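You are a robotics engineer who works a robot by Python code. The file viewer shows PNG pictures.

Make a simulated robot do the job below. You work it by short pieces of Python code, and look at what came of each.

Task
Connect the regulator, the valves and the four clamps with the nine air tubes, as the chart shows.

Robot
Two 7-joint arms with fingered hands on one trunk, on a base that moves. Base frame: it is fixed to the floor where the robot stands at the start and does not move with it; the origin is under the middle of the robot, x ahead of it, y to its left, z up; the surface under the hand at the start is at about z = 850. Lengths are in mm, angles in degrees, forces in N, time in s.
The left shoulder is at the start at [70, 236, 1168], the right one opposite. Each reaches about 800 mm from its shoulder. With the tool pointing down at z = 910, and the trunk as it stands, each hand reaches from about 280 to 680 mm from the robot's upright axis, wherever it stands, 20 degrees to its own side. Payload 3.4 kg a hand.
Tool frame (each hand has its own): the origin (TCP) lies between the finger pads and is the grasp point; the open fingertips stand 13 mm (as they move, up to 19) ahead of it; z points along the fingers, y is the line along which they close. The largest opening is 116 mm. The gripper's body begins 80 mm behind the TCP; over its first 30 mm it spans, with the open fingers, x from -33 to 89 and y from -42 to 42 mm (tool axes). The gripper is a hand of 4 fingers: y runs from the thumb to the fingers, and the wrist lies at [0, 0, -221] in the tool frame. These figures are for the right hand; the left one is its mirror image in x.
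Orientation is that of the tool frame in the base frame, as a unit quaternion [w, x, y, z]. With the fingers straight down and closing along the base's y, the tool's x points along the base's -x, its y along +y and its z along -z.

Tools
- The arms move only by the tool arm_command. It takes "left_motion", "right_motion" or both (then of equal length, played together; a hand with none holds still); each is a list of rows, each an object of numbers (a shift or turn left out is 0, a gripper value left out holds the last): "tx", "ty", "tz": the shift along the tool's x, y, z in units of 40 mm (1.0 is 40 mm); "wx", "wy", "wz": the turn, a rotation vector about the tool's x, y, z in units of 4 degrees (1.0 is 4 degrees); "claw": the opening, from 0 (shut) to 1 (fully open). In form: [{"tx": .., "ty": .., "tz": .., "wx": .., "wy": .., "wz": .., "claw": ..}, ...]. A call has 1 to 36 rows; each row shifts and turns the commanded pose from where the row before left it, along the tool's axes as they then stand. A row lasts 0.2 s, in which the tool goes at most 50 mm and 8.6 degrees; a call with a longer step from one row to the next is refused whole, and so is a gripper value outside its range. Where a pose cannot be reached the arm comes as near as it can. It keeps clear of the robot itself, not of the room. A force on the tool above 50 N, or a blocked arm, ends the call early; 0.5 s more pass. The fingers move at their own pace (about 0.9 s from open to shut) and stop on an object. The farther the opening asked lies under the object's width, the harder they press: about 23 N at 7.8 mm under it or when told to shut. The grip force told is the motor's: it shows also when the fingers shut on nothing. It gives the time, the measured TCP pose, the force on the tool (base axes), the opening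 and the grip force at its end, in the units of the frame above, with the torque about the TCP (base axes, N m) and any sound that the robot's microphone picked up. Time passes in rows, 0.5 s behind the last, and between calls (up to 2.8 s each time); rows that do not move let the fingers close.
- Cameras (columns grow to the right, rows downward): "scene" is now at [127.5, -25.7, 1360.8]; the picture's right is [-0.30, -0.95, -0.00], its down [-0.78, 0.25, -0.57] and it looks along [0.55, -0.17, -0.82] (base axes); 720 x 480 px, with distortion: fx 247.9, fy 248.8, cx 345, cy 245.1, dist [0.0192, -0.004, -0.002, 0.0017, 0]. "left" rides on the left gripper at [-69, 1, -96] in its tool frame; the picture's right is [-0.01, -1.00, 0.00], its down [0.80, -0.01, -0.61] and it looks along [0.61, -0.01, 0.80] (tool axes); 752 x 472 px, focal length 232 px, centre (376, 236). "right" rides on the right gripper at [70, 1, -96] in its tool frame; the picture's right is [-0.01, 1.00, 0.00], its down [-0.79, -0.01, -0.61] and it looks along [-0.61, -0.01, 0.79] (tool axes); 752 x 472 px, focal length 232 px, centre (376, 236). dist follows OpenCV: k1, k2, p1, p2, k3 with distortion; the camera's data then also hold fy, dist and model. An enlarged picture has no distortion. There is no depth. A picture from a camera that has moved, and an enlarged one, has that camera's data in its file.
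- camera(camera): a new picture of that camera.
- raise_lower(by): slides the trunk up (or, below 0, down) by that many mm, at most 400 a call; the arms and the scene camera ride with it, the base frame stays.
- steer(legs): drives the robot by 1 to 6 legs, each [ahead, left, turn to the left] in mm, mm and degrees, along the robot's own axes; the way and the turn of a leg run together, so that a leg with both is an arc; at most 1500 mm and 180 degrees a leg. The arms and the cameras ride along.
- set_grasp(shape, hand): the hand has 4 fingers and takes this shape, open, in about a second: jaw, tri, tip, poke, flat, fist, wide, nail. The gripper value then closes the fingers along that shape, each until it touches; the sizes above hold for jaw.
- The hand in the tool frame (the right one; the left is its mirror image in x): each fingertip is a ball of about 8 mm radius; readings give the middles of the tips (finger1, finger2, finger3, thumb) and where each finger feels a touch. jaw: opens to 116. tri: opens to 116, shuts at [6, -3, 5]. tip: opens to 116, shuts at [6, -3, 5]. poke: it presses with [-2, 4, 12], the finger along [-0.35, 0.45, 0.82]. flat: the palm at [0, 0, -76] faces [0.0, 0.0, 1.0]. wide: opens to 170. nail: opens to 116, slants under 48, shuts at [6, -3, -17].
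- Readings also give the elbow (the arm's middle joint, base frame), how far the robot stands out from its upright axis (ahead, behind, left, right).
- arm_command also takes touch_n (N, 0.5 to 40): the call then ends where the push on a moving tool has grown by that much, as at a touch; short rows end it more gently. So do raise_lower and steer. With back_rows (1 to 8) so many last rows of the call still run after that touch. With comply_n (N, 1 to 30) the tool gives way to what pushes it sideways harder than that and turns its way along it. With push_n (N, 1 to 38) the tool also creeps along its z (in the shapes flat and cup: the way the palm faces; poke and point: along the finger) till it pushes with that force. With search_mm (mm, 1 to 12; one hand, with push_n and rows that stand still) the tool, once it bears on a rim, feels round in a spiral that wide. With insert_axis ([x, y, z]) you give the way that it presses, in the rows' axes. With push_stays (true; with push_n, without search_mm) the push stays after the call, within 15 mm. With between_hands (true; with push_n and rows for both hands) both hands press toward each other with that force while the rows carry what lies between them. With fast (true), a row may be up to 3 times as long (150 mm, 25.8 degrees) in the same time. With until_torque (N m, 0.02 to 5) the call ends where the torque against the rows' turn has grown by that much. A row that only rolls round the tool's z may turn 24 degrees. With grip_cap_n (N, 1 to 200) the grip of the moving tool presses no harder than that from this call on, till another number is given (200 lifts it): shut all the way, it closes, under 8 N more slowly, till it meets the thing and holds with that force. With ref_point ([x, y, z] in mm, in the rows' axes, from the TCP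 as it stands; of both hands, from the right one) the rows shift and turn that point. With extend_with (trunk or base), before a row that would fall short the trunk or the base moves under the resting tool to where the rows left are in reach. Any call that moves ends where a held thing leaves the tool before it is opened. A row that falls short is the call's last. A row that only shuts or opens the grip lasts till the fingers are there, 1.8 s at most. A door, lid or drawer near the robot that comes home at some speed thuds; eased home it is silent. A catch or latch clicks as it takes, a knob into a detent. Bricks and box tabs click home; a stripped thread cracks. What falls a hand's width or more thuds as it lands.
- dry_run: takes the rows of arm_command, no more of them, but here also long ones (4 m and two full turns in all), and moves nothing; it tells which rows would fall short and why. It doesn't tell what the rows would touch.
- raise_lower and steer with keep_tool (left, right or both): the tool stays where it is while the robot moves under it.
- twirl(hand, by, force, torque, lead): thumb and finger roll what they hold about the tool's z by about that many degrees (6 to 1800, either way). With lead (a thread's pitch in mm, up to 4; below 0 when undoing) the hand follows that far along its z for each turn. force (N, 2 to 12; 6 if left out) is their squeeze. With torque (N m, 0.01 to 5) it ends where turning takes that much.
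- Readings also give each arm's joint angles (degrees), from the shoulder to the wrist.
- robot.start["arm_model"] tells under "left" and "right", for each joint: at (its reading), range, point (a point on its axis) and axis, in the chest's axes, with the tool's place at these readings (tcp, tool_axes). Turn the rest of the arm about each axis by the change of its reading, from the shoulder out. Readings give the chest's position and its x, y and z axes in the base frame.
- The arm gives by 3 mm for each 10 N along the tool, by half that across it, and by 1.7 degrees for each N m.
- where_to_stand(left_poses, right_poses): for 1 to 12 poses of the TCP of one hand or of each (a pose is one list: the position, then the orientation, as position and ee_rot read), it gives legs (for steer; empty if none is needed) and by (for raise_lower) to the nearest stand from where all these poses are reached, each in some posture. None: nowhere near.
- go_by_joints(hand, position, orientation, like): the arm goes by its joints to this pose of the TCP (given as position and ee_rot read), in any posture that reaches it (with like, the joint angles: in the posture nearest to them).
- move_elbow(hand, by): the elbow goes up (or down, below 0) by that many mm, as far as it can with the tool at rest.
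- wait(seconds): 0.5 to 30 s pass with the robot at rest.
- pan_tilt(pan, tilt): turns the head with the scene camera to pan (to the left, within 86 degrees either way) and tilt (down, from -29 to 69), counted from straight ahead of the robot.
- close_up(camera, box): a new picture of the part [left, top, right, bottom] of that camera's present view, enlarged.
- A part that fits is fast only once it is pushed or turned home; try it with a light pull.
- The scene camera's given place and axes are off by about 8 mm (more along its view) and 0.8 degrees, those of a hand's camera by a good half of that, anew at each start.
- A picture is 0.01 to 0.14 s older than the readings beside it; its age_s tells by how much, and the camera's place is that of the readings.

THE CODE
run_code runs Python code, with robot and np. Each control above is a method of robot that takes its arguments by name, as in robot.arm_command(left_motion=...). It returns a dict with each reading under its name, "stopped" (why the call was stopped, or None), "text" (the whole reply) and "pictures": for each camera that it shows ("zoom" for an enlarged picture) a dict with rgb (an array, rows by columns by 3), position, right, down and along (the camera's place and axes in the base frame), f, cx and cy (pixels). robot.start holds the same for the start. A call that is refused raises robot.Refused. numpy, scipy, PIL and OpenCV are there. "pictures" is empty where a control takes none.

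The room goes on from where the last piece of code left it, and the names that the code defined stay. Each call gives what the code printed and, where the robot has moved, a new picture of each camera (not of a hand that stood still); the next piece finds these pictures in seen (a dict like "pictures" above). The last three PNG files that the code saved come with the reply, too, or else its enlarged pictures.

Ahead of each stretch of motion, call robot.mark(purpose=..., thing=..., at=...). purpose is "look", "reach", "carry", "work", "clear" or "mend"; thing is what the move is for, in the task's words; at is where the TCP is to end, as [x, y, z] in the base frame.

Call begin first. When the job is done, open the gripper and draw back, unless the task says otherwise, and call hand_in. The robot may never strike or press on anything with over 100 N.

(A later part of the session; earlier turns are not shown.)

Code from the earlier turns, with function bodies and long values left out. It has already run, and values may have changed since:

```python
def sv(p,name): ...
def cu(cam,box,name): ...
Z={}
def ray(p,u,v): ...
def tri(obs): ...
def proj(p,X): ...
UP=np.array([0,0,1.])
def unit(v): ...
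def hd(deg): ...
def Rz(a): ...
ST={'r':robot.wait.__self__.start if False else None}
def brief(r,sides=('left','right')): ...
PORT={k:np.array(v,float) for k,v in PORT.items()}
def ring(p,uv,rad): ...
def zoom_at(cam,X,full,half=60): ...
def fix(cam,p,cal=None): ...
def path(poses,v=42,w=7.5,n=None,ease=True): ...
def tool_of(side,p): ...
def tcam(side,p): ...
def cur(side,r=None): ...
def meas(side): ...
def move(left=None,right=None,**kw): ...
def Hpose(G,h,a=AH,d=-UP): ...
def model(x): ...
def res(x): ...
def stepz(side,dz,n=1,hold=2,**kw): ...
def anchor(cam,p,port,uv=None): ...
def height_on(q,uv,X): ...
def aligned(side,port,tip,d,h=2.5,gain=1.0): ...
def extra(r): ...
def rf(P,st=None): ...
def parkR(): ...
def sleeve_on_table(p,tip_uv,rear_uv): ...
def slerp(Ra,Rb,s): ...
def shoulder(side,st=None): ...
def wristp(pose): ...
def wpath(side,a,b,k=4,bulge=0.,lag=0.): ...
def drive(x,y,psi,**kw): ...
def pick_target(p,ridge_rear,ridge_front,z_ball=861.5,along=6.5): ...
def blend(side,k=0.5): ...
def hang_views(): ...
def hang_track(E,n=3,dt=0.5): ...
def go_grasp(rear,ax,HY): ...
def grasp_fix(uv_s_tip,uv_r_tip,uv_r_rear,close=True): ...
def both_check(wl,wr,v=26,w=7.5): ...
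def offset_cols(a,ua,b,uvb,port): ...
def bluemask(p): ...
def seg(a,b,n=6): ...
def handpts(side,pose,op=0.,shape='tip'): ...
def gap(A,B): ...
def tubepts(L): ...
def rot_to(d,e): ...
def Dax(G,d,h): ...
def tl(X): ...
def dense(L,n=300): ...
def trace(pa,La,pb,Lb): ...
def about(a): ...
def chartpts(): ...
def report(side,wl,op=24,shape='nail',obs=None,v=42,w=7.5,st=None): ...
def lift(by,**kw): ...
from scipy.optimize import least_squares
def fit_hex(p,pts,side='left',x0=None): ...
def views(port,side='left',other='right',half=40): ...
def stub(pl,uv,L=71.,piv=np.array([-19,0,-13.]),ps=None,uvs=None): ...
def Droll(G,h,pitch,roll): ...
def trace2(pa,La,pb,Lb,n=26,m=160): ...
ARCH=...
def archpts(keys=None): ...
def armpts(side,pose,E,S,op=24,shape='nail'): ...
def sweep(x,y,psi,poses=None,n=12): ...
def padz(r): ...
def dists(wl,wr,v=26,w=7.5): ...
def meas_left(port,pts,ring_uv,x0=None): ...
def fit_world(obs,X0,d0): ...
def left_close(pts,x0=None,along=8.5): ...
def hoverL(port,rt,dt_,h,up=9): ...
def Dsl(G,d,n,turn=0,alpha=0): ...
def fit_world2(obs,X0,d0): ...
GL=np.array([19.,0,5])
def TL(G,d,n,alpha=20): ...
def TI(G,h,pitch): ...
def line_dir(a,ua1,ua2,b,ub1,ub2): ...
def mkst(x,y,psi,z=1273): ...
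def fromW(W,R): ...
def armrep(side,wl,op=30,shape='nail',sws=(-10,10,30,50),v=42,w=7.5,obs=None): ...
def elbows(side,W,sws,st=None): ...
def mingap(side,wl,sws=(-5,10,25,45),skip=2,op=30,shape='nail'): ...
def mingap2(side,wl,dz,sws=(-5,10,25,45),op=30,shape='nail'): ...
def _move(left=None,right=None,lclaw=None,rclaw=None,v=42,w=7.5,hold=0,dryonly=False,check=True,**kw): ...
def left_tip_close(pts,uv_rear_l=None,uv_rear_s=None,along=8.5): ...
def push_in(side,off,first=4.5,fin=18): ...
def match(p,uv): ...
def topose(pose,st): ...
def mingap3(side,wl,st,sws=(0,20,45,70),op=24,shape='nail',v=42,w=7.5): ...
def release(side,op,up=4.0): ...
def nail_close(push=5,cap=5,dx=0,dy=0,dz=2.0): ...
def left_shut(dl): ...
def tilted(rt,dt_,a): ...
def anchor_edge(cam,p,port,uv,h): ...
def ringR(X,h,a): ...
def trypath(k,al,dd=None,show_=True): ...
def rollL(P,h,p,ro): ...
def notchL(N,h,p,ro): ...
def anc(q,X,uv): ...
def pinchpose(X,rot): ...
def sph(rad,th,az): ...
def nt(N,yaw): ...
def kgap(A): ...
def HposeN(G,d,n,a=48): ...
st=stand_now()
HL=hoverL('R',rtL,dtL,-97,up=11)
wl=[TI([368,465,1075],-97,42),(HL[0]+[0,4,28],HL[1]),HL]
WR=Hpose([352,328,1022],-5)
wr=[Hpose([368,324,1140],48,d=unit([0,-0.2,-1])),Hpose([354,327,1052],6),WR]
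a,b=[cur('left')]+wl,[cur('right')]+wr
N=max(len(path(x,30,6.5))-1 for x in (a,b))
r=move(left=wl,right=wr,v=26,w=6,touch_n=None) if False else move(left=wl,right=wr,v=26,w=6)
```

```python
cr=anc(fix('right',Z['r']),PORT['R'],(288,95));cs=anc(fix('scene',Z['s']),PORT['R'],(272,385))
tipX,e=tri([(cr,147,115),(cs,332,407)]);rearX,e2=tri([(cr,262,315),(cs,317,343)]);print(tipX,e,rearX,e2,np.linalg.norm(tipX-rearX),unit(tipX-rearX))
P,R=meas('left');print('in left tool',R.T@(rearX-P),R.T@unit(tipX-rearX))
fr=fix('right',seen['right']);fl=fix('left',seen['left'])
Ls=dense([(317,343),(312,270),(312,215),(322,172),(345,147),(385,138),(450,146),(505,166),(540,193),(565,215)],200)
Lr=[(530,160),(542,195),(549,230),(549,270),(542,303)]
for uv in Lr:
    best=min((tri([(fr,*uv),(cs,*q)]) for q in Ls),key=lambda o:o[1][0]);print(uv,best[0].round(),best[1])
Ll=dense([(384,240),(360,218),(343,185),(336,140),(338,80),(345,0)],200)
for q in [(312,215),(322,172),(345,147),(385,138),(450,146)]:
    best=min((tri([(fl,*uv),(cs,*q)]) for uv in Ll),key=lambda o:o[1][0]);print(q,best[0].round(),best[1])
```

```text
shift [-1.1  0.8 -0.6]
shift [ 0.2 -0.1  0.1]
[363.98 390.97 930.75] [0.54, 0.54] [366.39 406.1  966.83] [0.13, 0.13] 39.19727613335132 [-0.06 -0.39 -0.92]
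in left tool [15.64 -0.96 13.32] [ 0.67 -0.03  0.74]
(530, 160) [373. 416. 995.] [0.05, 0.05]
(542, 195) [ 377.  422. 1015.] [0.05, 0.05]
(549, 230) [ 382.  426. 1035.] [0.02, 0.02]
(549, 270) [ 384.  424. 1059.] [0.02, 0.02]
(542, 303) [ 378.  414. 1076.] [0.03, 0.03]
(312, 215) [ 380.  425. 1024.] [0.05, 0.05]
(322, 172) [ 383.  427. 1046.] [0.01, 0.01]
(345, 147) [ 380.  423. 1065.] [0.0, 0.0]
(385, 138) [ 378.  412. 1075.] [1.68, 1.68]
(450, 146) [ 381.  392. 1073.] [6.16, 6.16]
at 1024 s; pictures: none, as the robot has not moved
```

```python
Z['l']=cu('left',[360,0,450,125],'a.png')
def vis(cpos,Xt,A):
    u=unit(Xt-cpos);t=np.clip((A[0]-cpos)@u,0,np.linalg.norm(Xt-cpos));return (np.linalg.norm(A[0]-cpos-t[:,None]*u,axis=1)-A[1]).min()
HP=Hpose(PORT['P']+[0,0,42],-15);A=handpts('right',HP,12)
tl=tcam('left',Z['l'])
for G,pit in (([385,485,1012],45),([395,490,1008],38),([400,480,1008],35),([405,490,1000],35),([380,500,1008],35)):
    T=TI(G,-100,pit);c=dict(tl);c.update(position=T[0]+T[1]@tl['position'],right=T[1]@tl['right'],down=T[1]@tl['down'],along=T[1]@tl['along'])
    tip=T[0]+T[1]@(np.array([15.6,-1,13.3])+38*np.array([.67,-.03,.74]))
    print(G,pit,'P uv',(T[1].T@(PORT['P']-c['position'])).round(),'vis',[round(vis(c['position'],PORT['P']+[0,0,z],A),1) for z in (0,13,28)],'free tip',tip.round(),'knob',round(kgap(handpts('left',T,0))),'loops',round(gap(handpts('left',T,0),archpts())),'W',round(np.linalg.norm(wristp(T)-shoulder('left'))))
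```

```text
[385, 485, 1012] 45 P uv [ 42.  -1. 272.] vis [np.float64(4.0), np.float64(-2.1), np.float64(-7.0)] free tip [381. 475. 971.] knob 57 loops 88 W 493
[395, 490, 1008] 38 P uv [ 56. -10. 280.] vis [np.float64(7.9), np.float64(0.3), np.float64(-8.5)] free tip [390. 475. 968.] knob 55 loops 87 W 512
[400, 480, 1008] 35 P uv [ 70. -16. 274.] vis [np.float64(7.8), np.float64(0.3), np.float64(-8.9)] free tip [395. 463. 969.] knob 54 loops 78 W 520
[405, 490, 1000] 35 P uv [ 58. -20. 278.] vis [np.float64(9.7), np.float64(1.8), np.float64(-8.1)] free tip [400. 473. 961.] knob 50 loops 80 W 527
[380, 500, 1008] 35 P uv [ 61.   7. 287.] vis [np.float64(9.4), np.float64(1.7), np.float64(-7.1)] free tip [375. 483. 969.] knob 58 loops 105 W 502
at 1027 s; pictures: a.png
```

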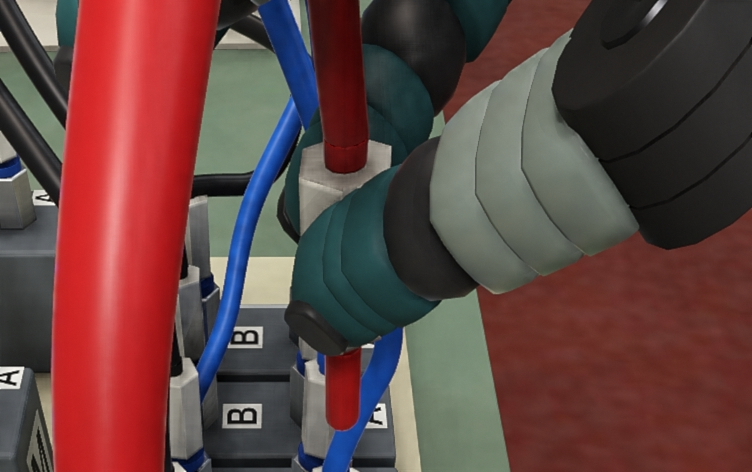

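```python
cl=fix('left',Z['l']);cr=fix('right',Z['r2'])
tipR,e=tri([(cl,343,424),(cr,356,167)]);rearR,e2=tri([(cl,346,162),(cr,372,428)]);print(tipR,e,rearR,e2,np.linalg.norm(tipR-rearR))
dR=line_dir(cl,(346,162),(343,424),cr,(372,428),(356,167))
P,R=tool_of('right',Z['r2']);tT=R.T@(tipR-P);dTt=R.T@dR;print('tip in tool',tT,'dir',dTt,'a',np.degrees(np.arctan2(dTt[2],dTt[0])), 'nominal tip',np.array([19,0,5])+29.2*np.array([.669,0,.743]))
```

```text
[347.95 327.74 994.22] [0.87, 0.87] [ 350.26  328.92 1032.6 ] [0.35, 0.35] 38.4716441592365
dir [-0.07 -0.04 -1.  ] tilt 4.6
tip in tool [41.06 -0.43 24.53] dir [ 0.71 -0.05  0.7 ] a 44.42314754657829 nominal tip [38.53  0.   26.7 ]
at 1027 s; pictures: none, as the robot has not moved
```

```python
blend('left',0.9);blend('right',0.9)
def hoverR(port,tT,dT_,h,up=12):
    a_=np.degrees(np.arctan2(dT_[2],dT_[0]));R=Hpose([0,0,0],h,a_)[1];R=rot_to(R@dT_,-UP)@R;return PORT[port]+[0,0,up]-R@tT,R
dTm=unit(dTt*0.75+0.25*np.array([.669,0,.743]))
HP=hoverR('P',tT,dTm,-15,12)
wr=[(HP[0]+[-2,0,24],slerp(cur('right')[1],HP[1],0.85)),HP]
wl=[TI([376,430,994],-98,29),TI([398,492,1006],-101,36)]
a,b=[cur('left')]+wl,[cur('right')]+wr;N=max(len(path(x,14,4))-1 for x in (a,b))
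ft=np.array([15.6,-1,13.3])+38*np.array([.67,-.03,.74])
for p,q in zip(path(a,14,4,n=N),path(b,14,4,n=N)):
    t=p[0]+p[1]@ft;print(t.round(),'knob',round(kgap((t[None],np.array([3.])))),(q[0]+q[1]@tT).round(),'1A',round(gap(handpts('right',q,4),archpts(['1A']))),round(gap(handpts('left',p,0),handpts('right',q,12))))
print('seated gap 1A',gap(handpts('right',(HP[0]-[0,0,26],HP[1]),4),archpts(['1A'])))
move(left=wl,right=wr,v=14,w=4,dryonly=True)
```

```text
[364. 392. 932.] knob 49 [348. 329. 994.] 1A 17 41
[365. 394. 939.] knob 46 [350. 329. 990.] 1A 15 36
[368. 401. 950.] knob 39 [353. 329. 982.] 1A 11 28
[372. 413. 958.] knob 29 [356. 330. 974.] 1A 8 29
[377. 427. 962.] knob 19 [358. 330. 966.] 1A 6 38
[382. 441. 965.] knob 15 [360. 330. 957.] 1A 4 49
[387. 455. 966.] knob 16 [361. 331. 949.] 1A 1 61
[391. 470. 967.] knob 18 [361. 331. 941.] 1A 2 75
[393. 476. 967.] knob 20 [362. 331. 937.] 1A 2 81
seated gap 1A -0.3991604413663108
8 rows; every row is in reach
at 1030 s; pictures: scene
```

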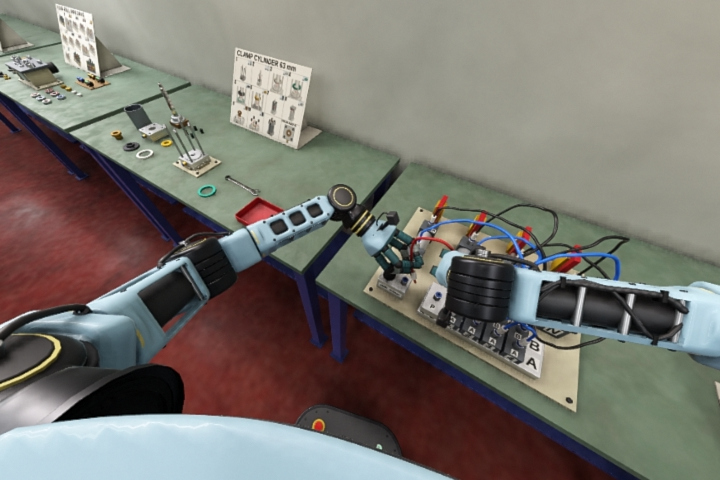

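```python
robot.mark(purpose='carry',thing='red tube to port P',at=[float(v) for v in HP[0].round()])
r=move(left=wl,right=wr,v=14,w=4);brief(r)
Z['r']=cu('right',[316,100,446,230],'a.png')
Z['l']=zoom_at('left',PORT['P']+[0,0,20],fix('left',robot.camera(camera='left')['pictures']['left']),half=45);sv(Z['l'],'b.png')
```

```text
t 1032.6 stopped: None | base [-104.6, 382.0, 9.8] chest z 1273.9
  left [397.5, 484.4, 1022.6] F [-0.6, 0.2, 0.1] w 0.0 gf 5.1 q [ 60.  25. -60.  65. 112. -82.   8.] E [ 135.  752. 1157.]
  right [372.3, 328.1, 982.0] F [-0.1, 0.5, 0.7] w 8.4 gf 23.3 q [  75.   35. -102.  124.   27. -100.   28.] E [ 254.   65. 1202.]
  > right_touch: [[19.2, 4.5, 4.1], -, -, [17.8, -6.4, 3.8]]
  > left joints allow a turn about the tool's z of: [180.0, -170.0]
  > right joints allow a turn about the tool's z of: [220.0, -230.0]
  > stops so far: 1, the hardest at 51 N
at 1034 s; pictures: scene, right, left, a.png, b.png
```

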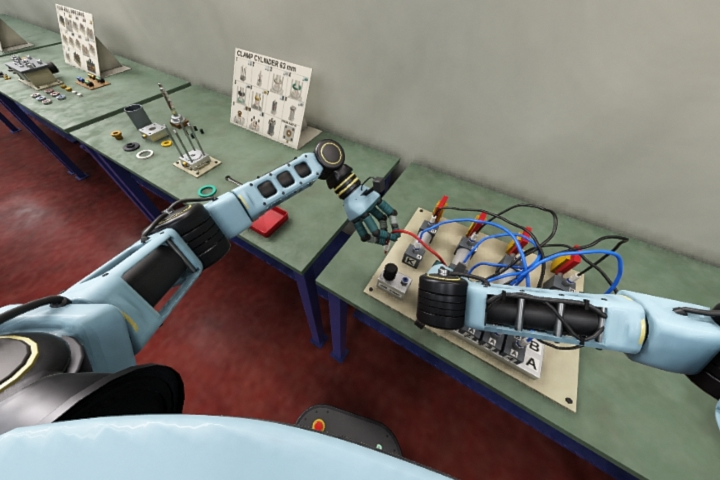

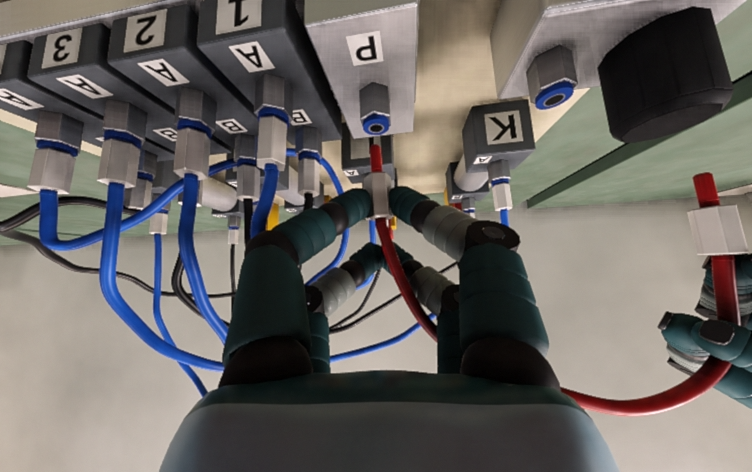

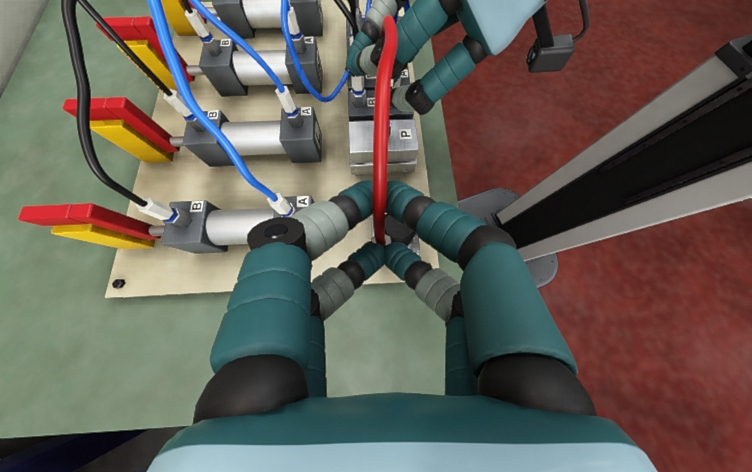

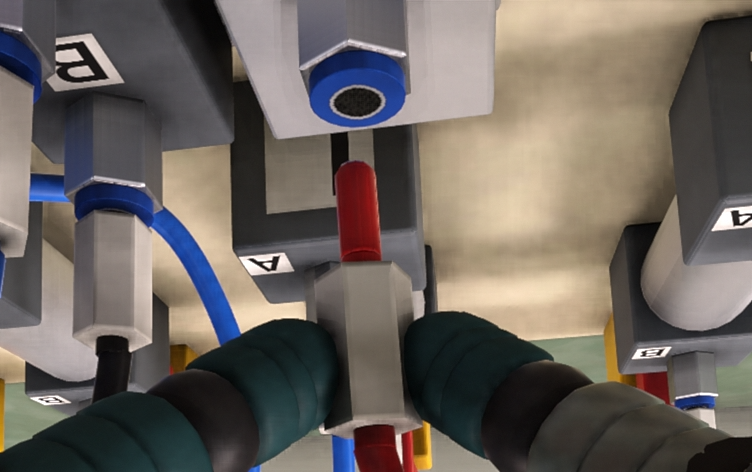

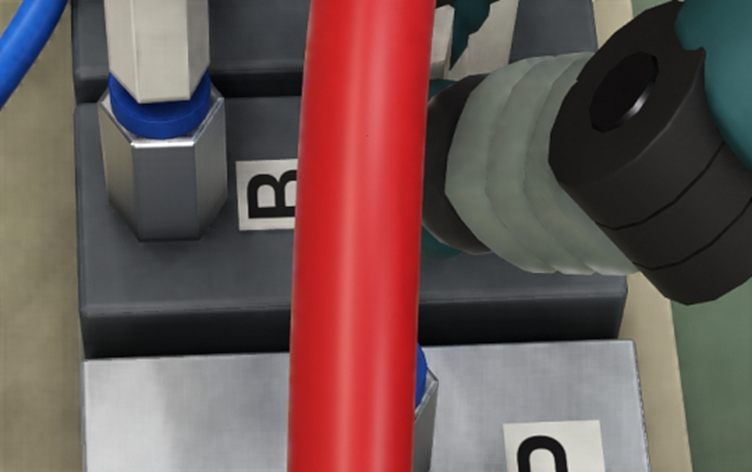

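```python
Z['r2']=cu('right',[515,60,595,130],'a.png')
cr=fix('right',Z['r']);cr2=fix('right',Z['r2'])
print(proj(cr,PORT['P']),proj(cr2,PORT['R']))
print(ring(Z['r'],(357,100),60),ring(Z['r2'],proj(cr2,PORT['R']),120))
```

```text
[357.82  87.58] [402.18 237.66]
(357.13214111328125, 101.6322021484375, 56.98036575317383) (370.85540771484375, 269.75531005859375, 164.3666534423828)
at 1037 s; pictures: a.png
```

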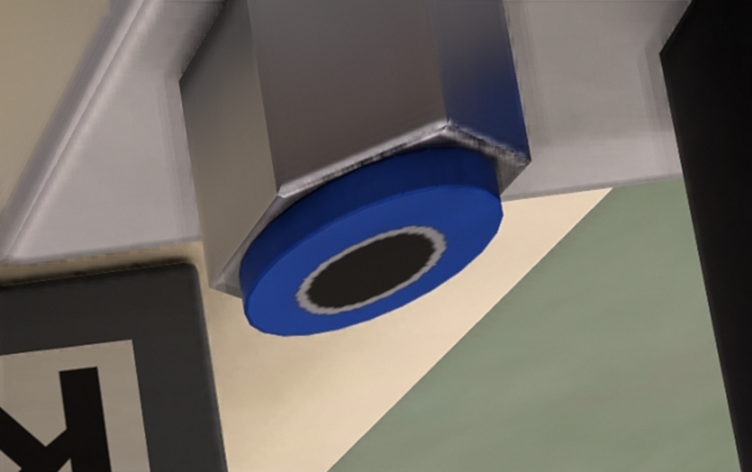

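```python
def camfit(obs):
    def f(s):
        out=[]
        for c,X_,uv in obs:
            q=dict(c);q['position']=c['position']+s;o,d_=ray(q,*uv);v=X_-o;out+=list(v-d_*(v@d_))
        return np.r_[out,s*0.05]
    o=least_squares(f,np.zeros(3));print('shift',o.x.round(2),'res',np.abs(o.fun).max().round(2));return o.x
sh_=camfit([(cr,PORT['P'],(357.1,101.6)),(cr2,PORT['R'],(370.9,269.8))])
P,R=tool_of('right',Z['r'])
print('tip by tT',P+R@tT+sh_-PORT['P'],'dir',R@dTt)
rt,dt_=fit_hex(Z['r'],[(22,None,363,277),(37.7,None,356,169),(0,None,374,427)],side='right',x0=[13,0,-1,0,-45,0]) if False else (None,None)
o,d_=ray(cr,356,168)
for a_ in (44,46,48):
    t=np.array([18.5,0,4.0])+29.2*np.array([np.cos(np.radians(a_)),0,np.sin(np.radians(a_))]);Xw=P+R@t;Xr_=o+d_*((Xw-o)@d_);print(a_,(Xr_+sh_-PORT['P']).round(1),np.linalg.norm(Xr_-Xw).round(1))
```

```text
shift [-2.54  0.84 -0.37] res 0.13
tip by tT [-2.98  0.71 11.29] dir [-0.02 -0.02 -1.  ]
44 [-2.5  0.1 11.9] 1.1
46 [-1.8 -0.1 11.5] 1.5
48 [-1.  -0.3 11.1] 1.9
at 1037 s; pictures: none, as the robot has not moved
```

```python
P,R=cur('right');Pn=P+np.array([2.5,-0.3,-7.5])
Pl,Rl=cur('left');piv=Pl+Rl@np.array([-19,0,-6.]);M=Rz(14);Tl=(piv+M@(Pl-piv)+[0,0,-4],M@Rl)
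r=move(right=[(Pn,R)],left=[Tl],v=8,w=5);brief(r)
Z['r']=cu('right',[316,100,446,230],'a.png')
Z['l']=zoom_at('left',PORT['P']+[0,0,12],fix('left',robot.camera(camera='left')['pictures']['left']),half=32);sv(Z['l'],'b.png')
```

```text
t 1041.0 stopped: None | base [-104.6, 382.0, 9.8] chest z 1272.1
  left [396.9, 486.0, 1019.8] F [0.6, 0.7, -0.5] w 0.0 gf 10.6 q [ 56.  34. -60.  81. 109. -66.  23.] E [ 104.  788. 1147.]
  right [374.7, 326.7, 973.7] F [0.0, 1.3, -0.5] w 8.4 gf 23.1 q [  74.   35. -103.  123.   26.  -99.   28.] E [ 252.   64. 1203.]
  > right_touch: [[18.1, 5.1, 4.7], -, -, [18.7, -7.1, 2.8]]
  > left joints allow a turn about the tool's z of: [190.0, -170.0]
  > right joints allow a turn about the tool's z of: [220.0, -230.0]
  > stops so far: 1, the hardest at 51 N
at 1042 s; pictures: scene, right, left, a.png, b.png
```

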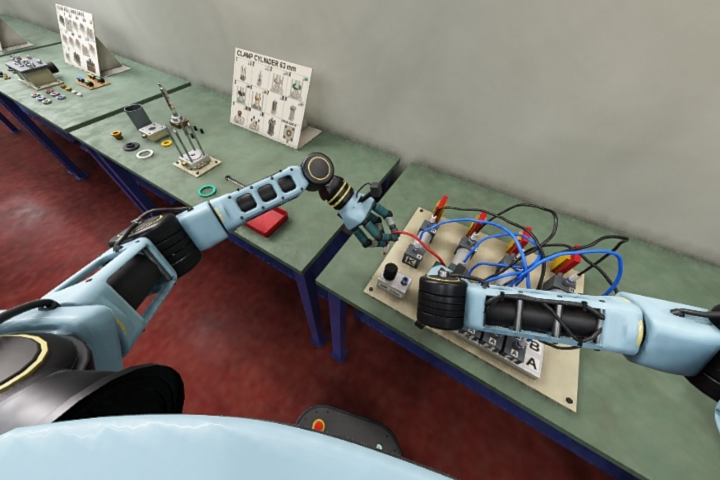

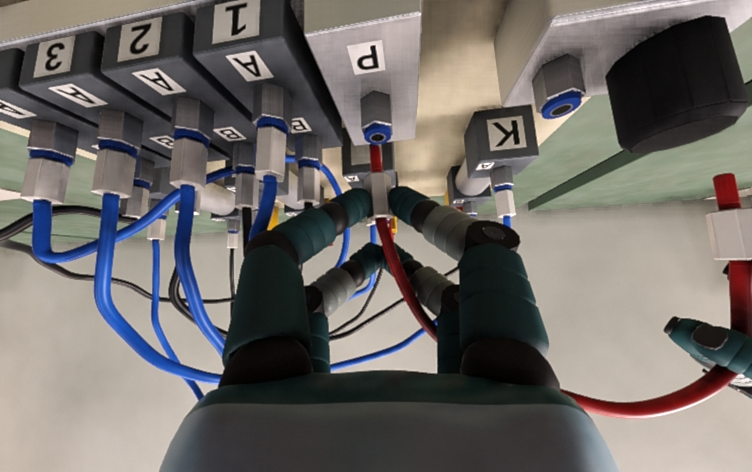

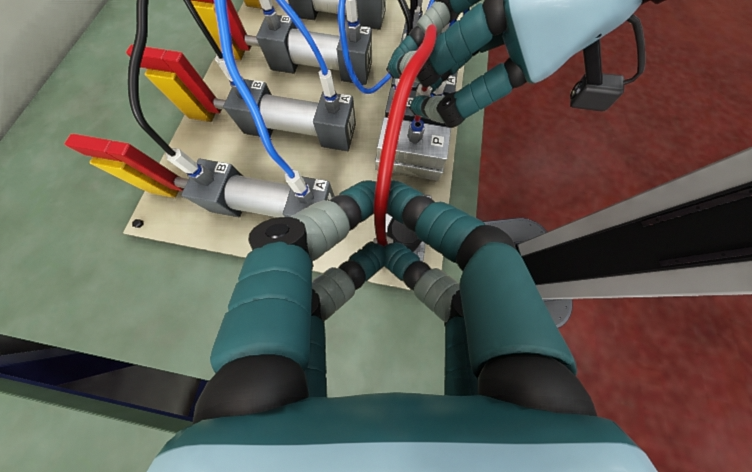

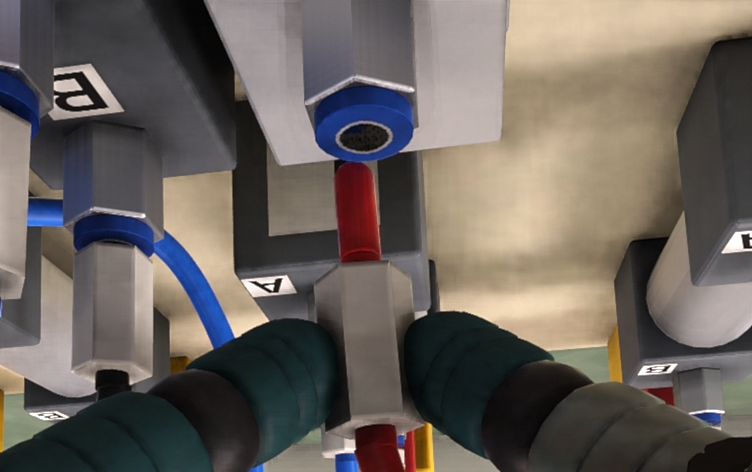

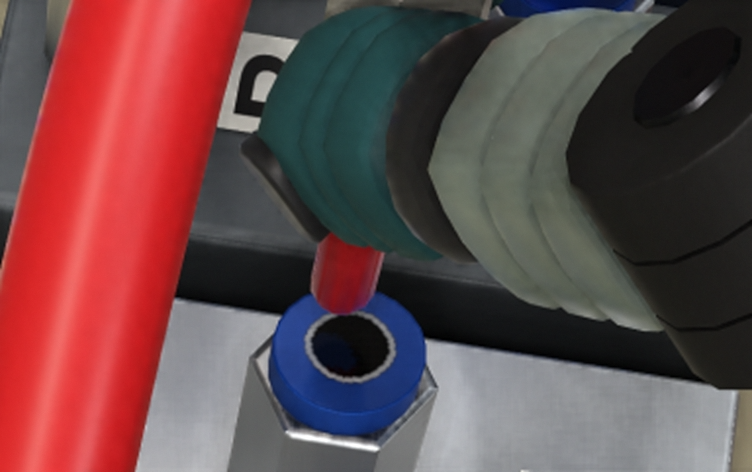

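```python
al=anchor('left',Z['l'],'P',(350.5,347));ar=anchor('right',Z['r'],'P',(364,136))
tipW,e=tri([(al,343,290),(ar,355,170)]);off=tipW-PORT['P'];print(off,e)
print(proj(al,PORT['P']+[0,0,5]),proj(al,PORT['P']+[0,0,15]))
dW=line_dir(al,(353,245),(343,290),ar,(373,428),(355,170))
```

```text
[ 1.45 -2.08  4.23] [0.28, 0.28]
[360.43 306.33] [381.48 220.09]
dir [-0.01 -0.02 -1.  ] tilt 1.5
at 1042 s; pictures: none, as the robot has not moved
```

```python
blend('right',0.9)
robot.mark(purpose='work',thing='red tube into port P',at=[float(v) for v in (cur('right')[0]-off-[0,0,14]).round()])
r=push_in('right',off)
Z['r']=cu('right',[336,135,426,205],'a.png')
```

```text
enter None [372.5, 329.9, 966.1] [1.2, -0.1, 2.6] []
 home stopped in row 8 (righ [373.5, 328.2, 954.5] [0.5, -1.9, 6.4] hand depth 15.2 gf 23.1 ['heard: snap']
at 1046 s; pictures: scene, right, a.png
```

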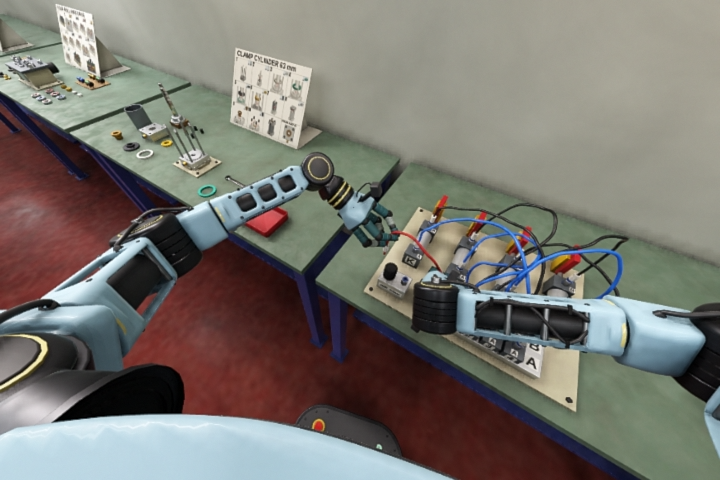

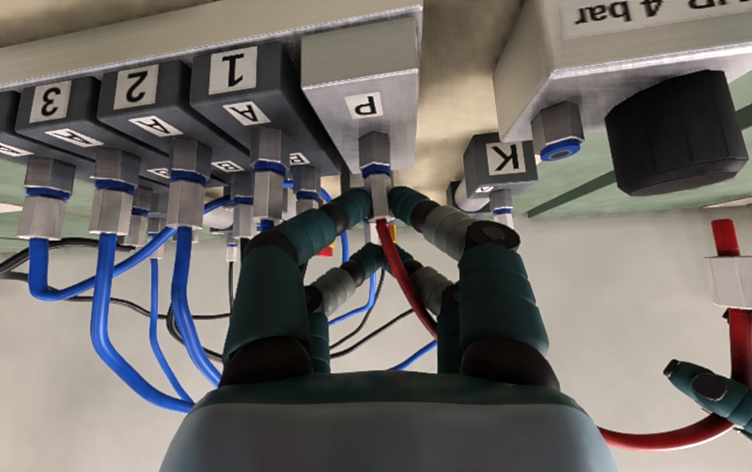

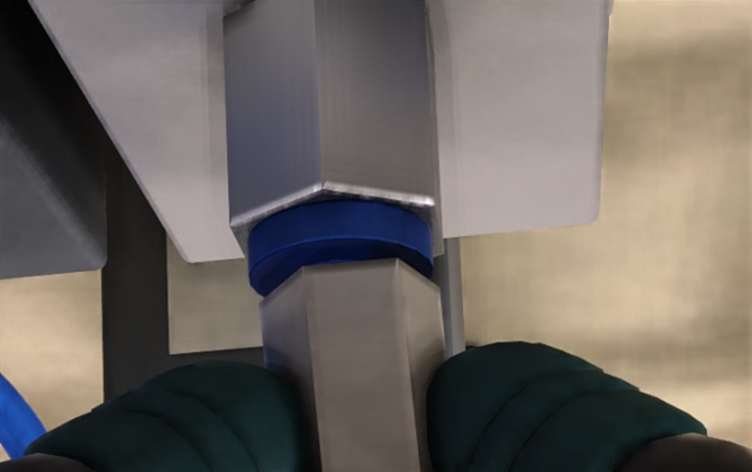

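```python
Z['l']=cu('left',[350,0,530,150],'a.png')
Z['r']=cu('right',[220,150,500,380],'b.png')
```

```text
at 1046 s; pictures: a.png, b.png
```

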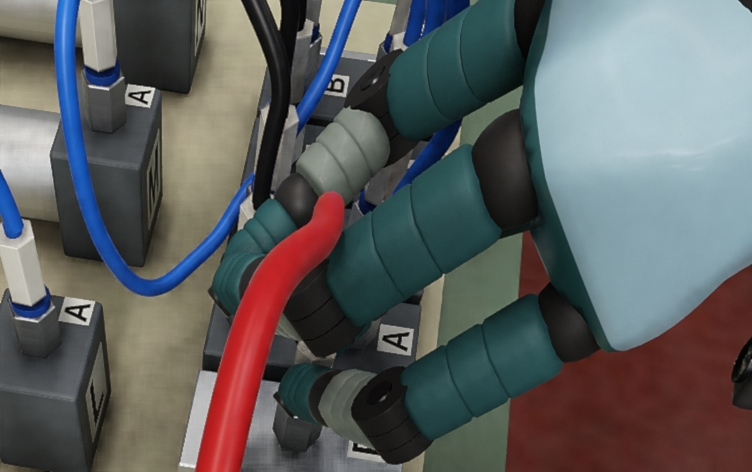

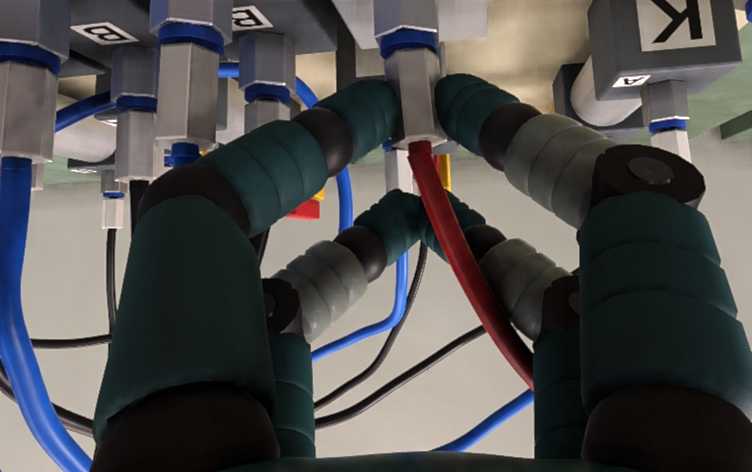

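```python
def elast(th0,kw,kW,k0=0,L=248,n=60):
    ds=L/n;th=np.radians(th0)-np.linspace(0,1.8,n)
    for it in range(3000):
        x=np.r_[0,np.cumsum(np.cos(th))*ds];xm=(x[1:]+x[:-1])/2;xe=x[-1]+11*np.cos(th[-1])
        M=np.array([kw*np.sum(xm[i:]-x[i])*ds+kW*(xe-x[i]) for i in range(n)])+k0
        tn=np.radians(th0)-np.cumsum(M)*ds+M*ds/2
        if np.abs(tn-th).max()<1e-6: break
        th+=0.2*(tn-th)
    z=np.r_[0,np.cumsum(np.sin(th))*ds];return x,z,np.degrees(th)
for mode in range(2):
    def f(p):
        x,z,th=elast(57,p[0]*1e-7,(p[1]*1e-5 if mode==0 else 2e-5*p[0]*0.3),0 if mode==0 else p[1]*1e-3);return [x[-1]-215.3,z[-1]+77,(th[-1]+49.6)*2]
    o=least_squares(f,[3,1]);p=o.x;print(p,o.fun.round(1))
    x,z,th=elast(90,p[0]*1e-7,(p[1]*1e-5 if mode==0 else 2e-5*p[0]*0.3),0 if mode==0 else p[1]*1e-3);print(' vertical base: end',x[-1].round(),z[-1].round(),th[-1].round(),'apex',z.max().round())
```

```text
[5.25 2.49] [-11.6   3.    4.8]
 vertical base: end 206.0 27.0 -25.0 apex 66.0
[4.76 0.11] [-11.9   4.2   3.2]
 vertical base: end 205.0 27.0 -26.0 apex 67.0
at 1046 s; pictures: none, as the robot has not moved
```

```python
blend('right',0.9);blend('left',0.9)
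P,R=cur('right');f_=hd(-15);l_=hd(75)
P1=P+[0,0,3]
wr=[(P1-42*f_+4*l_+[0,0,13],R),(P1-100*f_-2*l_+[0,0,42],Rz(14)@R)]
wl=[TI([397,512,995],-96,55),TI([396,526,966],-100,70)]
for q in path([(P1,R)]+wr,14,4):
    A=handpts('right',q,25);print(q[0].round(),{k:round(gap(A,archpts([k]))) for k in ('1A','2A')},round(np.linalg.norm(wristp(q)-shoulder('right'))),'low',(A[0][:,2]-A[1]).min().round())
for p in path([cur('left')]+wl,14,4):
    t=p[0]+p[1]@ft;print(t.round(),round(kgap((t[None],np.array([3.])))),round(kgap(handpts('left',p,40))),round(np.linalg.norm(wristp(p)-shoulder('left'))))
move(left=wl,right=wr,v=16,w=4,dryonly=True)
```

```text
[374. 328. 958.] {'1A': -3, '2A': 33} 339 low 931.0
[367. 331. 959.] {'1A': -3, '2A': 35} 336 low 933.0
[355. 336. 963.] {'1A': -6, '2A': 41} 330 low 936.0
[342. 341. 967.] {'1A': 5, '2A': 48} 324 low 941.0
[330. 344. 972.] {'1A': 15, '2A': 56} 314 low 945.0
[318. 347. 977.] {'1A': 23, '2A': 64} 301 low 951.0
[306. 349. 983.] {'1A': 30, '2A': 72} 287 low 957.0
[294. 351. 990.] {'1A': 38, '2A': 79} 273 low 963.0
[282. 352. 996.] {'1A': 46, '2A': 87} 259 low 970.0
[276. 352. 999.] {'1A': 49, '2A': 90} 253 low 973.0
[395. 476. 962.] 17 48 482
[395. 479. 962.] 18 49 483
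[395. 485. 961.] 20 50 485
[395. 491. 959.] 24 51 487
[395. 497. 957.] 27 52 489
[395. 502. 955.] 31 53 491
[395. 508. 953.] 36 54 493
[395. 514. 950.] 41 54 493
[395. 520. 944.] 47 51 493
[395. 526. 937.] 53 43 493
[395. 532. 928.] 58 34 493
[395. 535. 924.] 61 31 493
11 rows; every row is in reach
at 1046 s; pictures: scene
```

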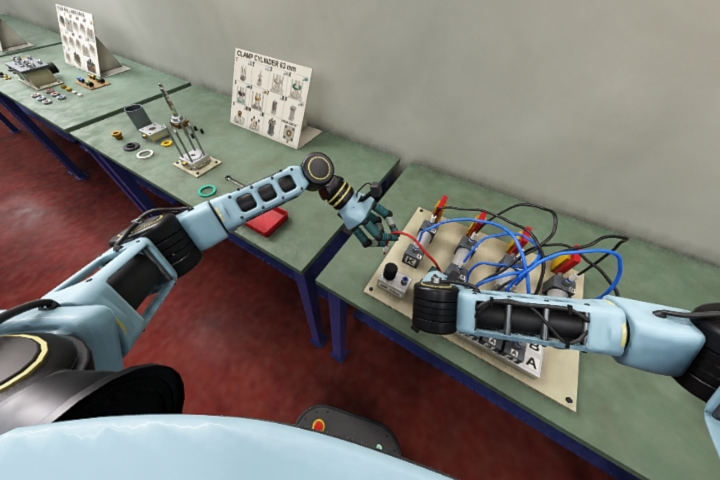

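```python
wr=[(P1-42*f_+5*l_+[0,0,13],R),(P1-92*f_+2*l_+[0,0,38],Rz(10)@R)]
robot.mark(purpose='clear',thing='red tube at port P',at=[float(v) for v in wr[-1][0].round()])
release('right',24,up=3)
r=move(right=wr,v=14,w=4);brief(r)
Z['r']=cu('right',[300,90,500,260],'a.png')
```

```text
t 1049.7 stopped: None | base [-104.6, 382.0, 9.8] chest z 1272.3
  left [396.9, 485.9, 1019.9] F [1.0, 0.1, 0.0] w 0.0 gf 10.2 q [ 56.  34. -60.  81. 109. -66.  22.] E [ 107.  787. 1147.]
  right [284.4, 354.5, 994.6] F [-0.3, -0.9, 0.1] w 24.4 gf 0.1 q [  72.   30. -105.  137.   23. -109.   31.] E [ 259.   90. 1191.]
  > right joints allow a turn about the tool's z of: [220.0, -250.0]
  > stops so far: 1, the hardest at 51 N
at 1050 s; pictures: scene, right, a.png
```

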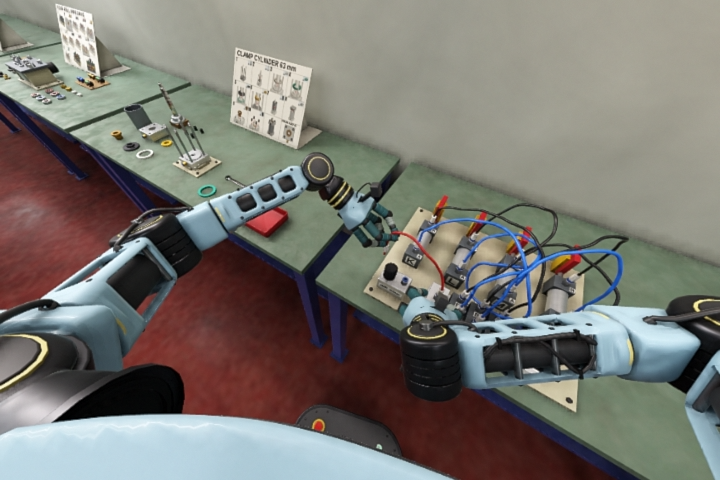

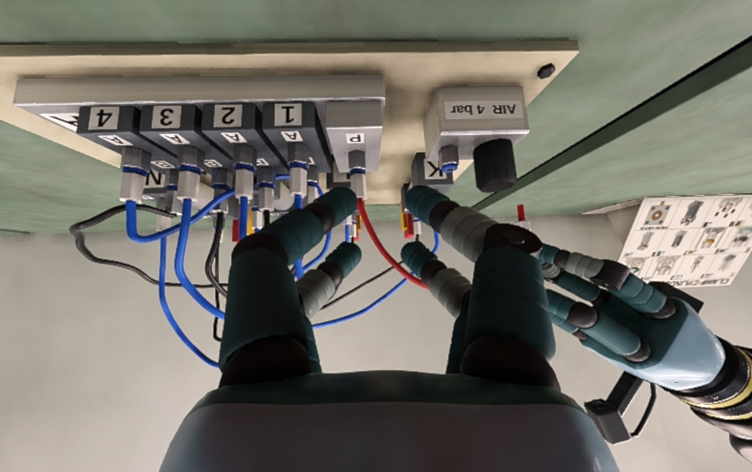

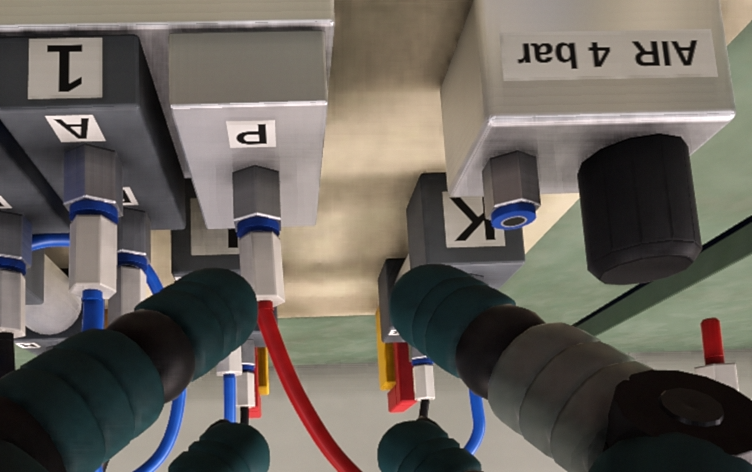

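```python
wl=[TI([397,512,997],-96,55),TI([396,526,974],-100,70)]
robot.mark(purpose='mend',thing='slipped free end of the red tube',at=[float(v) for v in wl[-1][0].round()])
r=move(left=wl,lclaw=[(0.9,44)],v=14,w=4,hold=1);brief(r)
Z['l']=cu('left',[336,220,426,310],'a.png')
Z['s']=cu('scene',[340,215,450,295],'b.png')
```

```text
t 1052.5 stopped: None | base [-104.6, 382.0, 9.8] chest z 1272.3
  left [392.1, 509.9, 984.6] F [0.2, -0.1, -0.2] w 43.2 gf 0.1 q [ 70.  26. -75.  78.  88. -82.  29.] E [ 148.  758. 1194.]
  right [284.5, 353.9, 995.5] F [-0.7, 0.1, -0.2] w 24.4 gf 0.1 q [  72.   30. -105.  137.   23. -109.   31.] E [ 259.   90. 1191.]
  > left joints allow a turn about the tool's z of: [200.0, -140.0]
  > stops so far: 1, the hardest at 51 N
at 1053 s; pictures: scene, left, a.png, b.png
```

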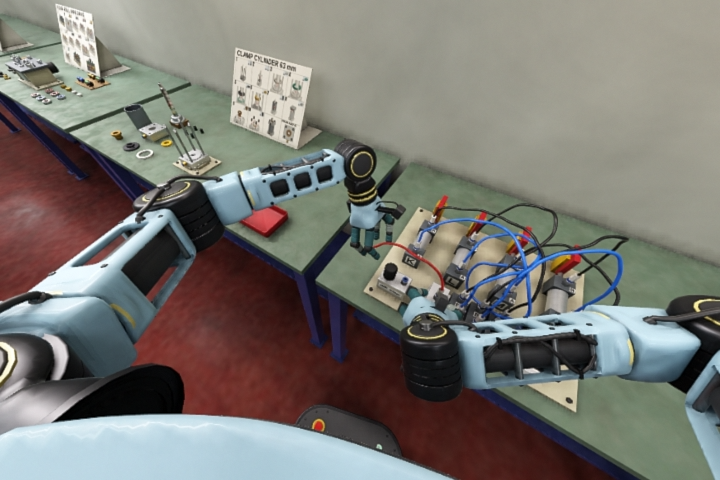

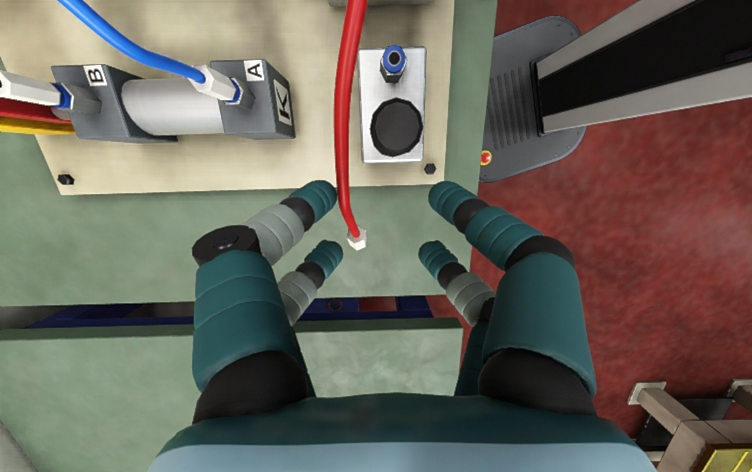

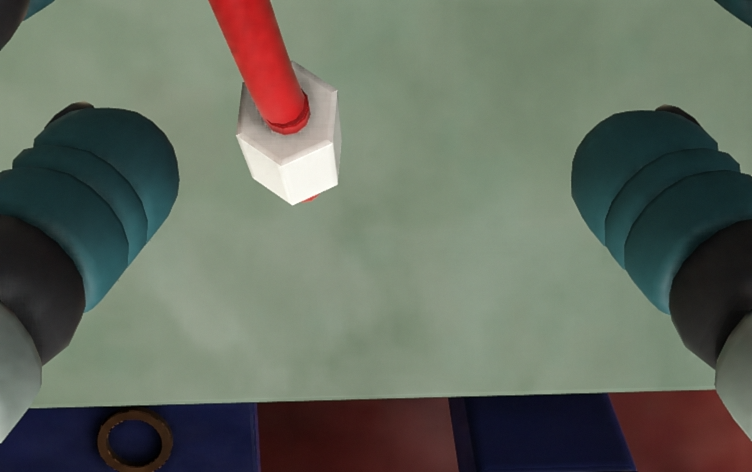

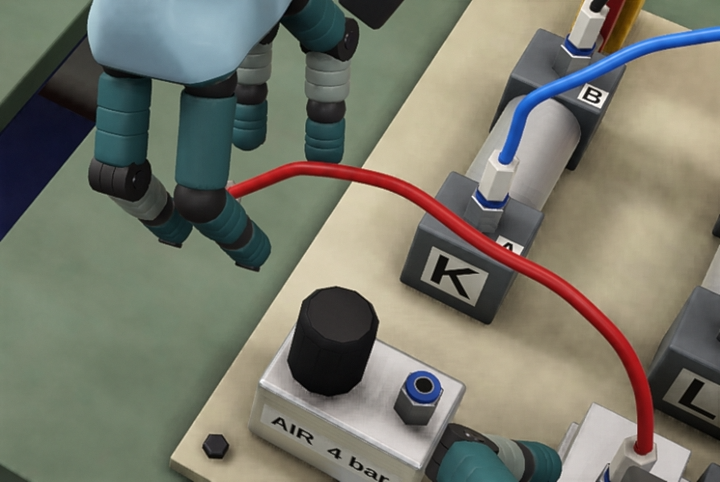

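```python
cl=fix('left',Z['l'])
obsL=[(cl,0,0,281,166),(cl,0,1,333,141),(cl,0,2,337,92),(cl,0,3,293,61),(cl,0,4,244,83),(cl,0,5,237,134),(cl,22,0,293,205),(cl,22,1,338,184),(cl,22,5,252,178)]
X1,d1,c1=fit_world2(obsL,[405,520,950],[0,0.4,-0.9])
full=fix('right',robot.camera(camera='right')['pictures']['right'])
Z['r']=zoom_at('right',X1+15*d1,full,half=50);sv(Z['r'],'a.png');cr=fix('right',Z['r'])
print(proj(cr,X1),proj(cr,X1+37.7*d1))
```

```text
rear [406.5 524.4 952.9] dir [ 0.07  0.59 -0.81] tilt 36.3 az 83.0 rms 0.8
[328.38 324.69] [452.41 106.93]
at 1056 s; pictures: a.png
```

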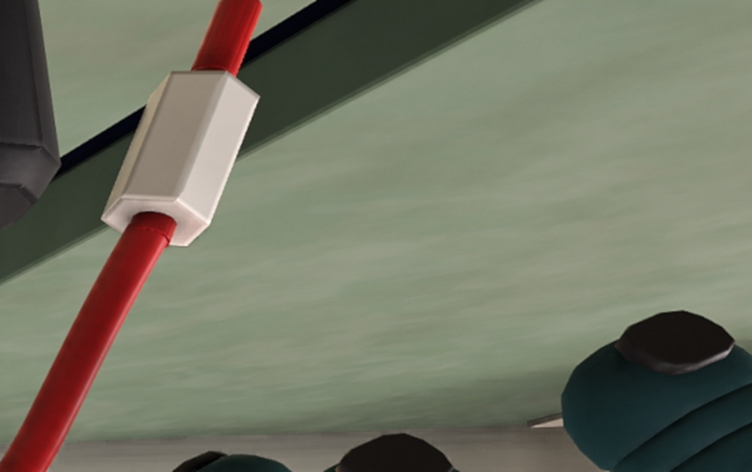

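```python
sv(robot.camera(camera='left')['pictures']['left'],'l.png')
Z['s']=cu('scene',[340,215,450,295],'b.png')
sv(robot.camera(camera='right')['pictures']['right'],'r.png')
```

```text
at 1060 s; pictures: l.png, b.png, r.png
```

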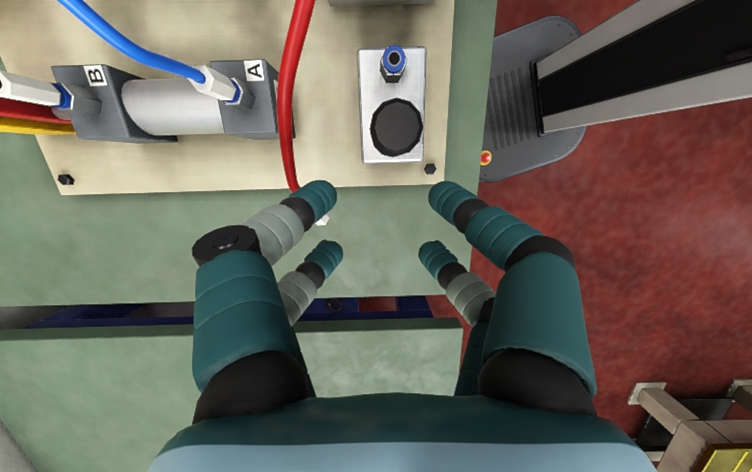

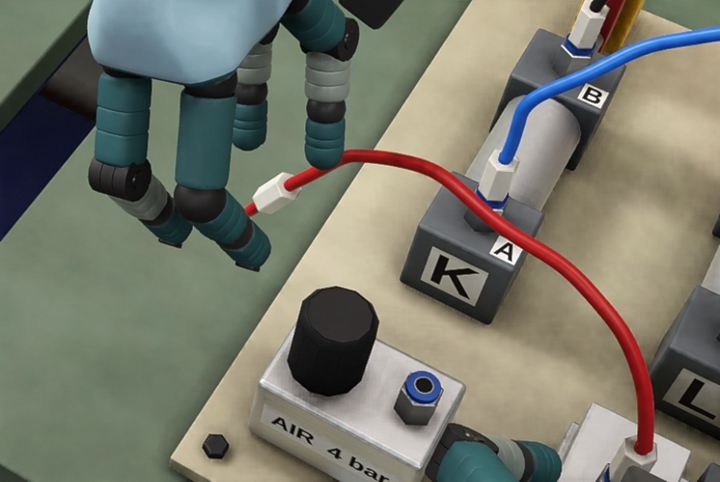

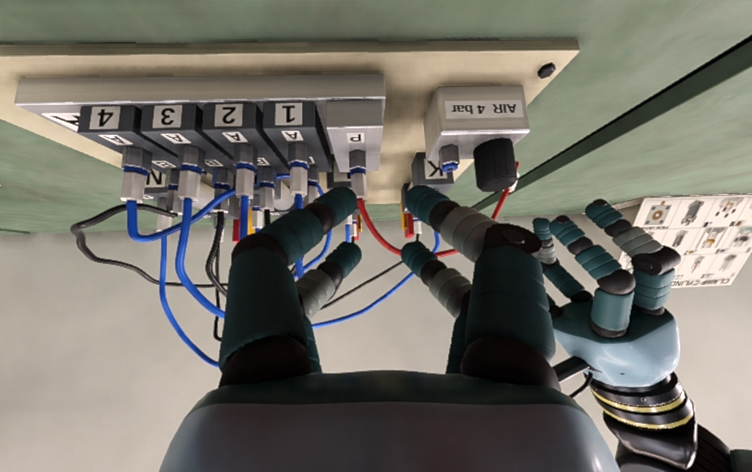

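```python
Z['s']=cu('scene',[350,225,430,280],'a.png')
Z['l']=cu('left',[250,130,400,260],'b.png')
Z['r']=cu('right',[460,130,560,230],'c.png')
```

```text
at 1063 s; pictures: a.png, b.png, c.png
```

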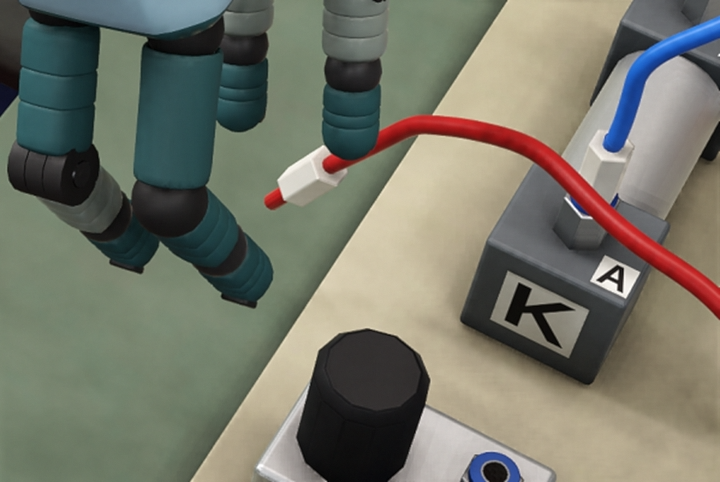

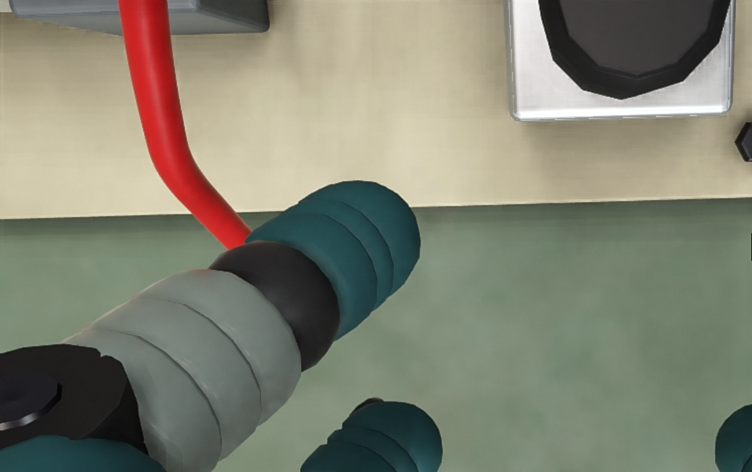

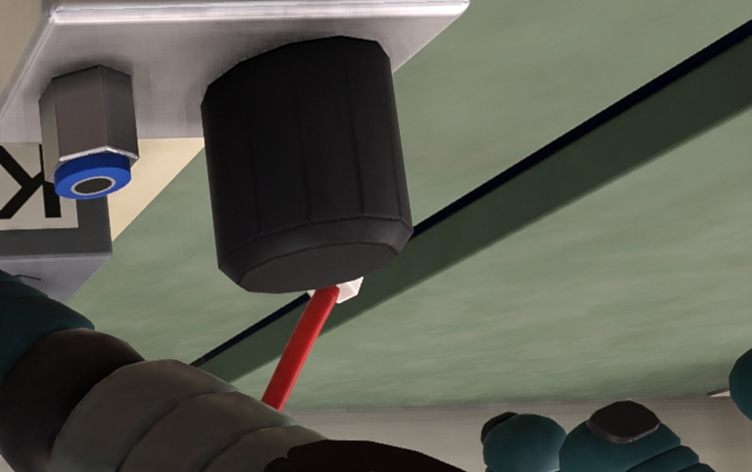

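```python
cs=anc(fix('scene',Z['s']),PORT['R'],(494,468));cr=anc(fix('right',Z['r']),PORT['R'],(93,185))
print(tri([(cs,329,165),(cr,327,291)]))
Z['s']=cu('scene',[350,225,430,280],'a.png')
Z['r']=cu('right',[460,130,560,230],'c.png')
```

```text
shift [-0.9 -0.5 -0.6]
shift [-0.8  0.1 -1.7]
(array([452.89, 494.82, 923.49]), [0.54, 0.54])
at 1063 s; pictures: a.png, c.png
```

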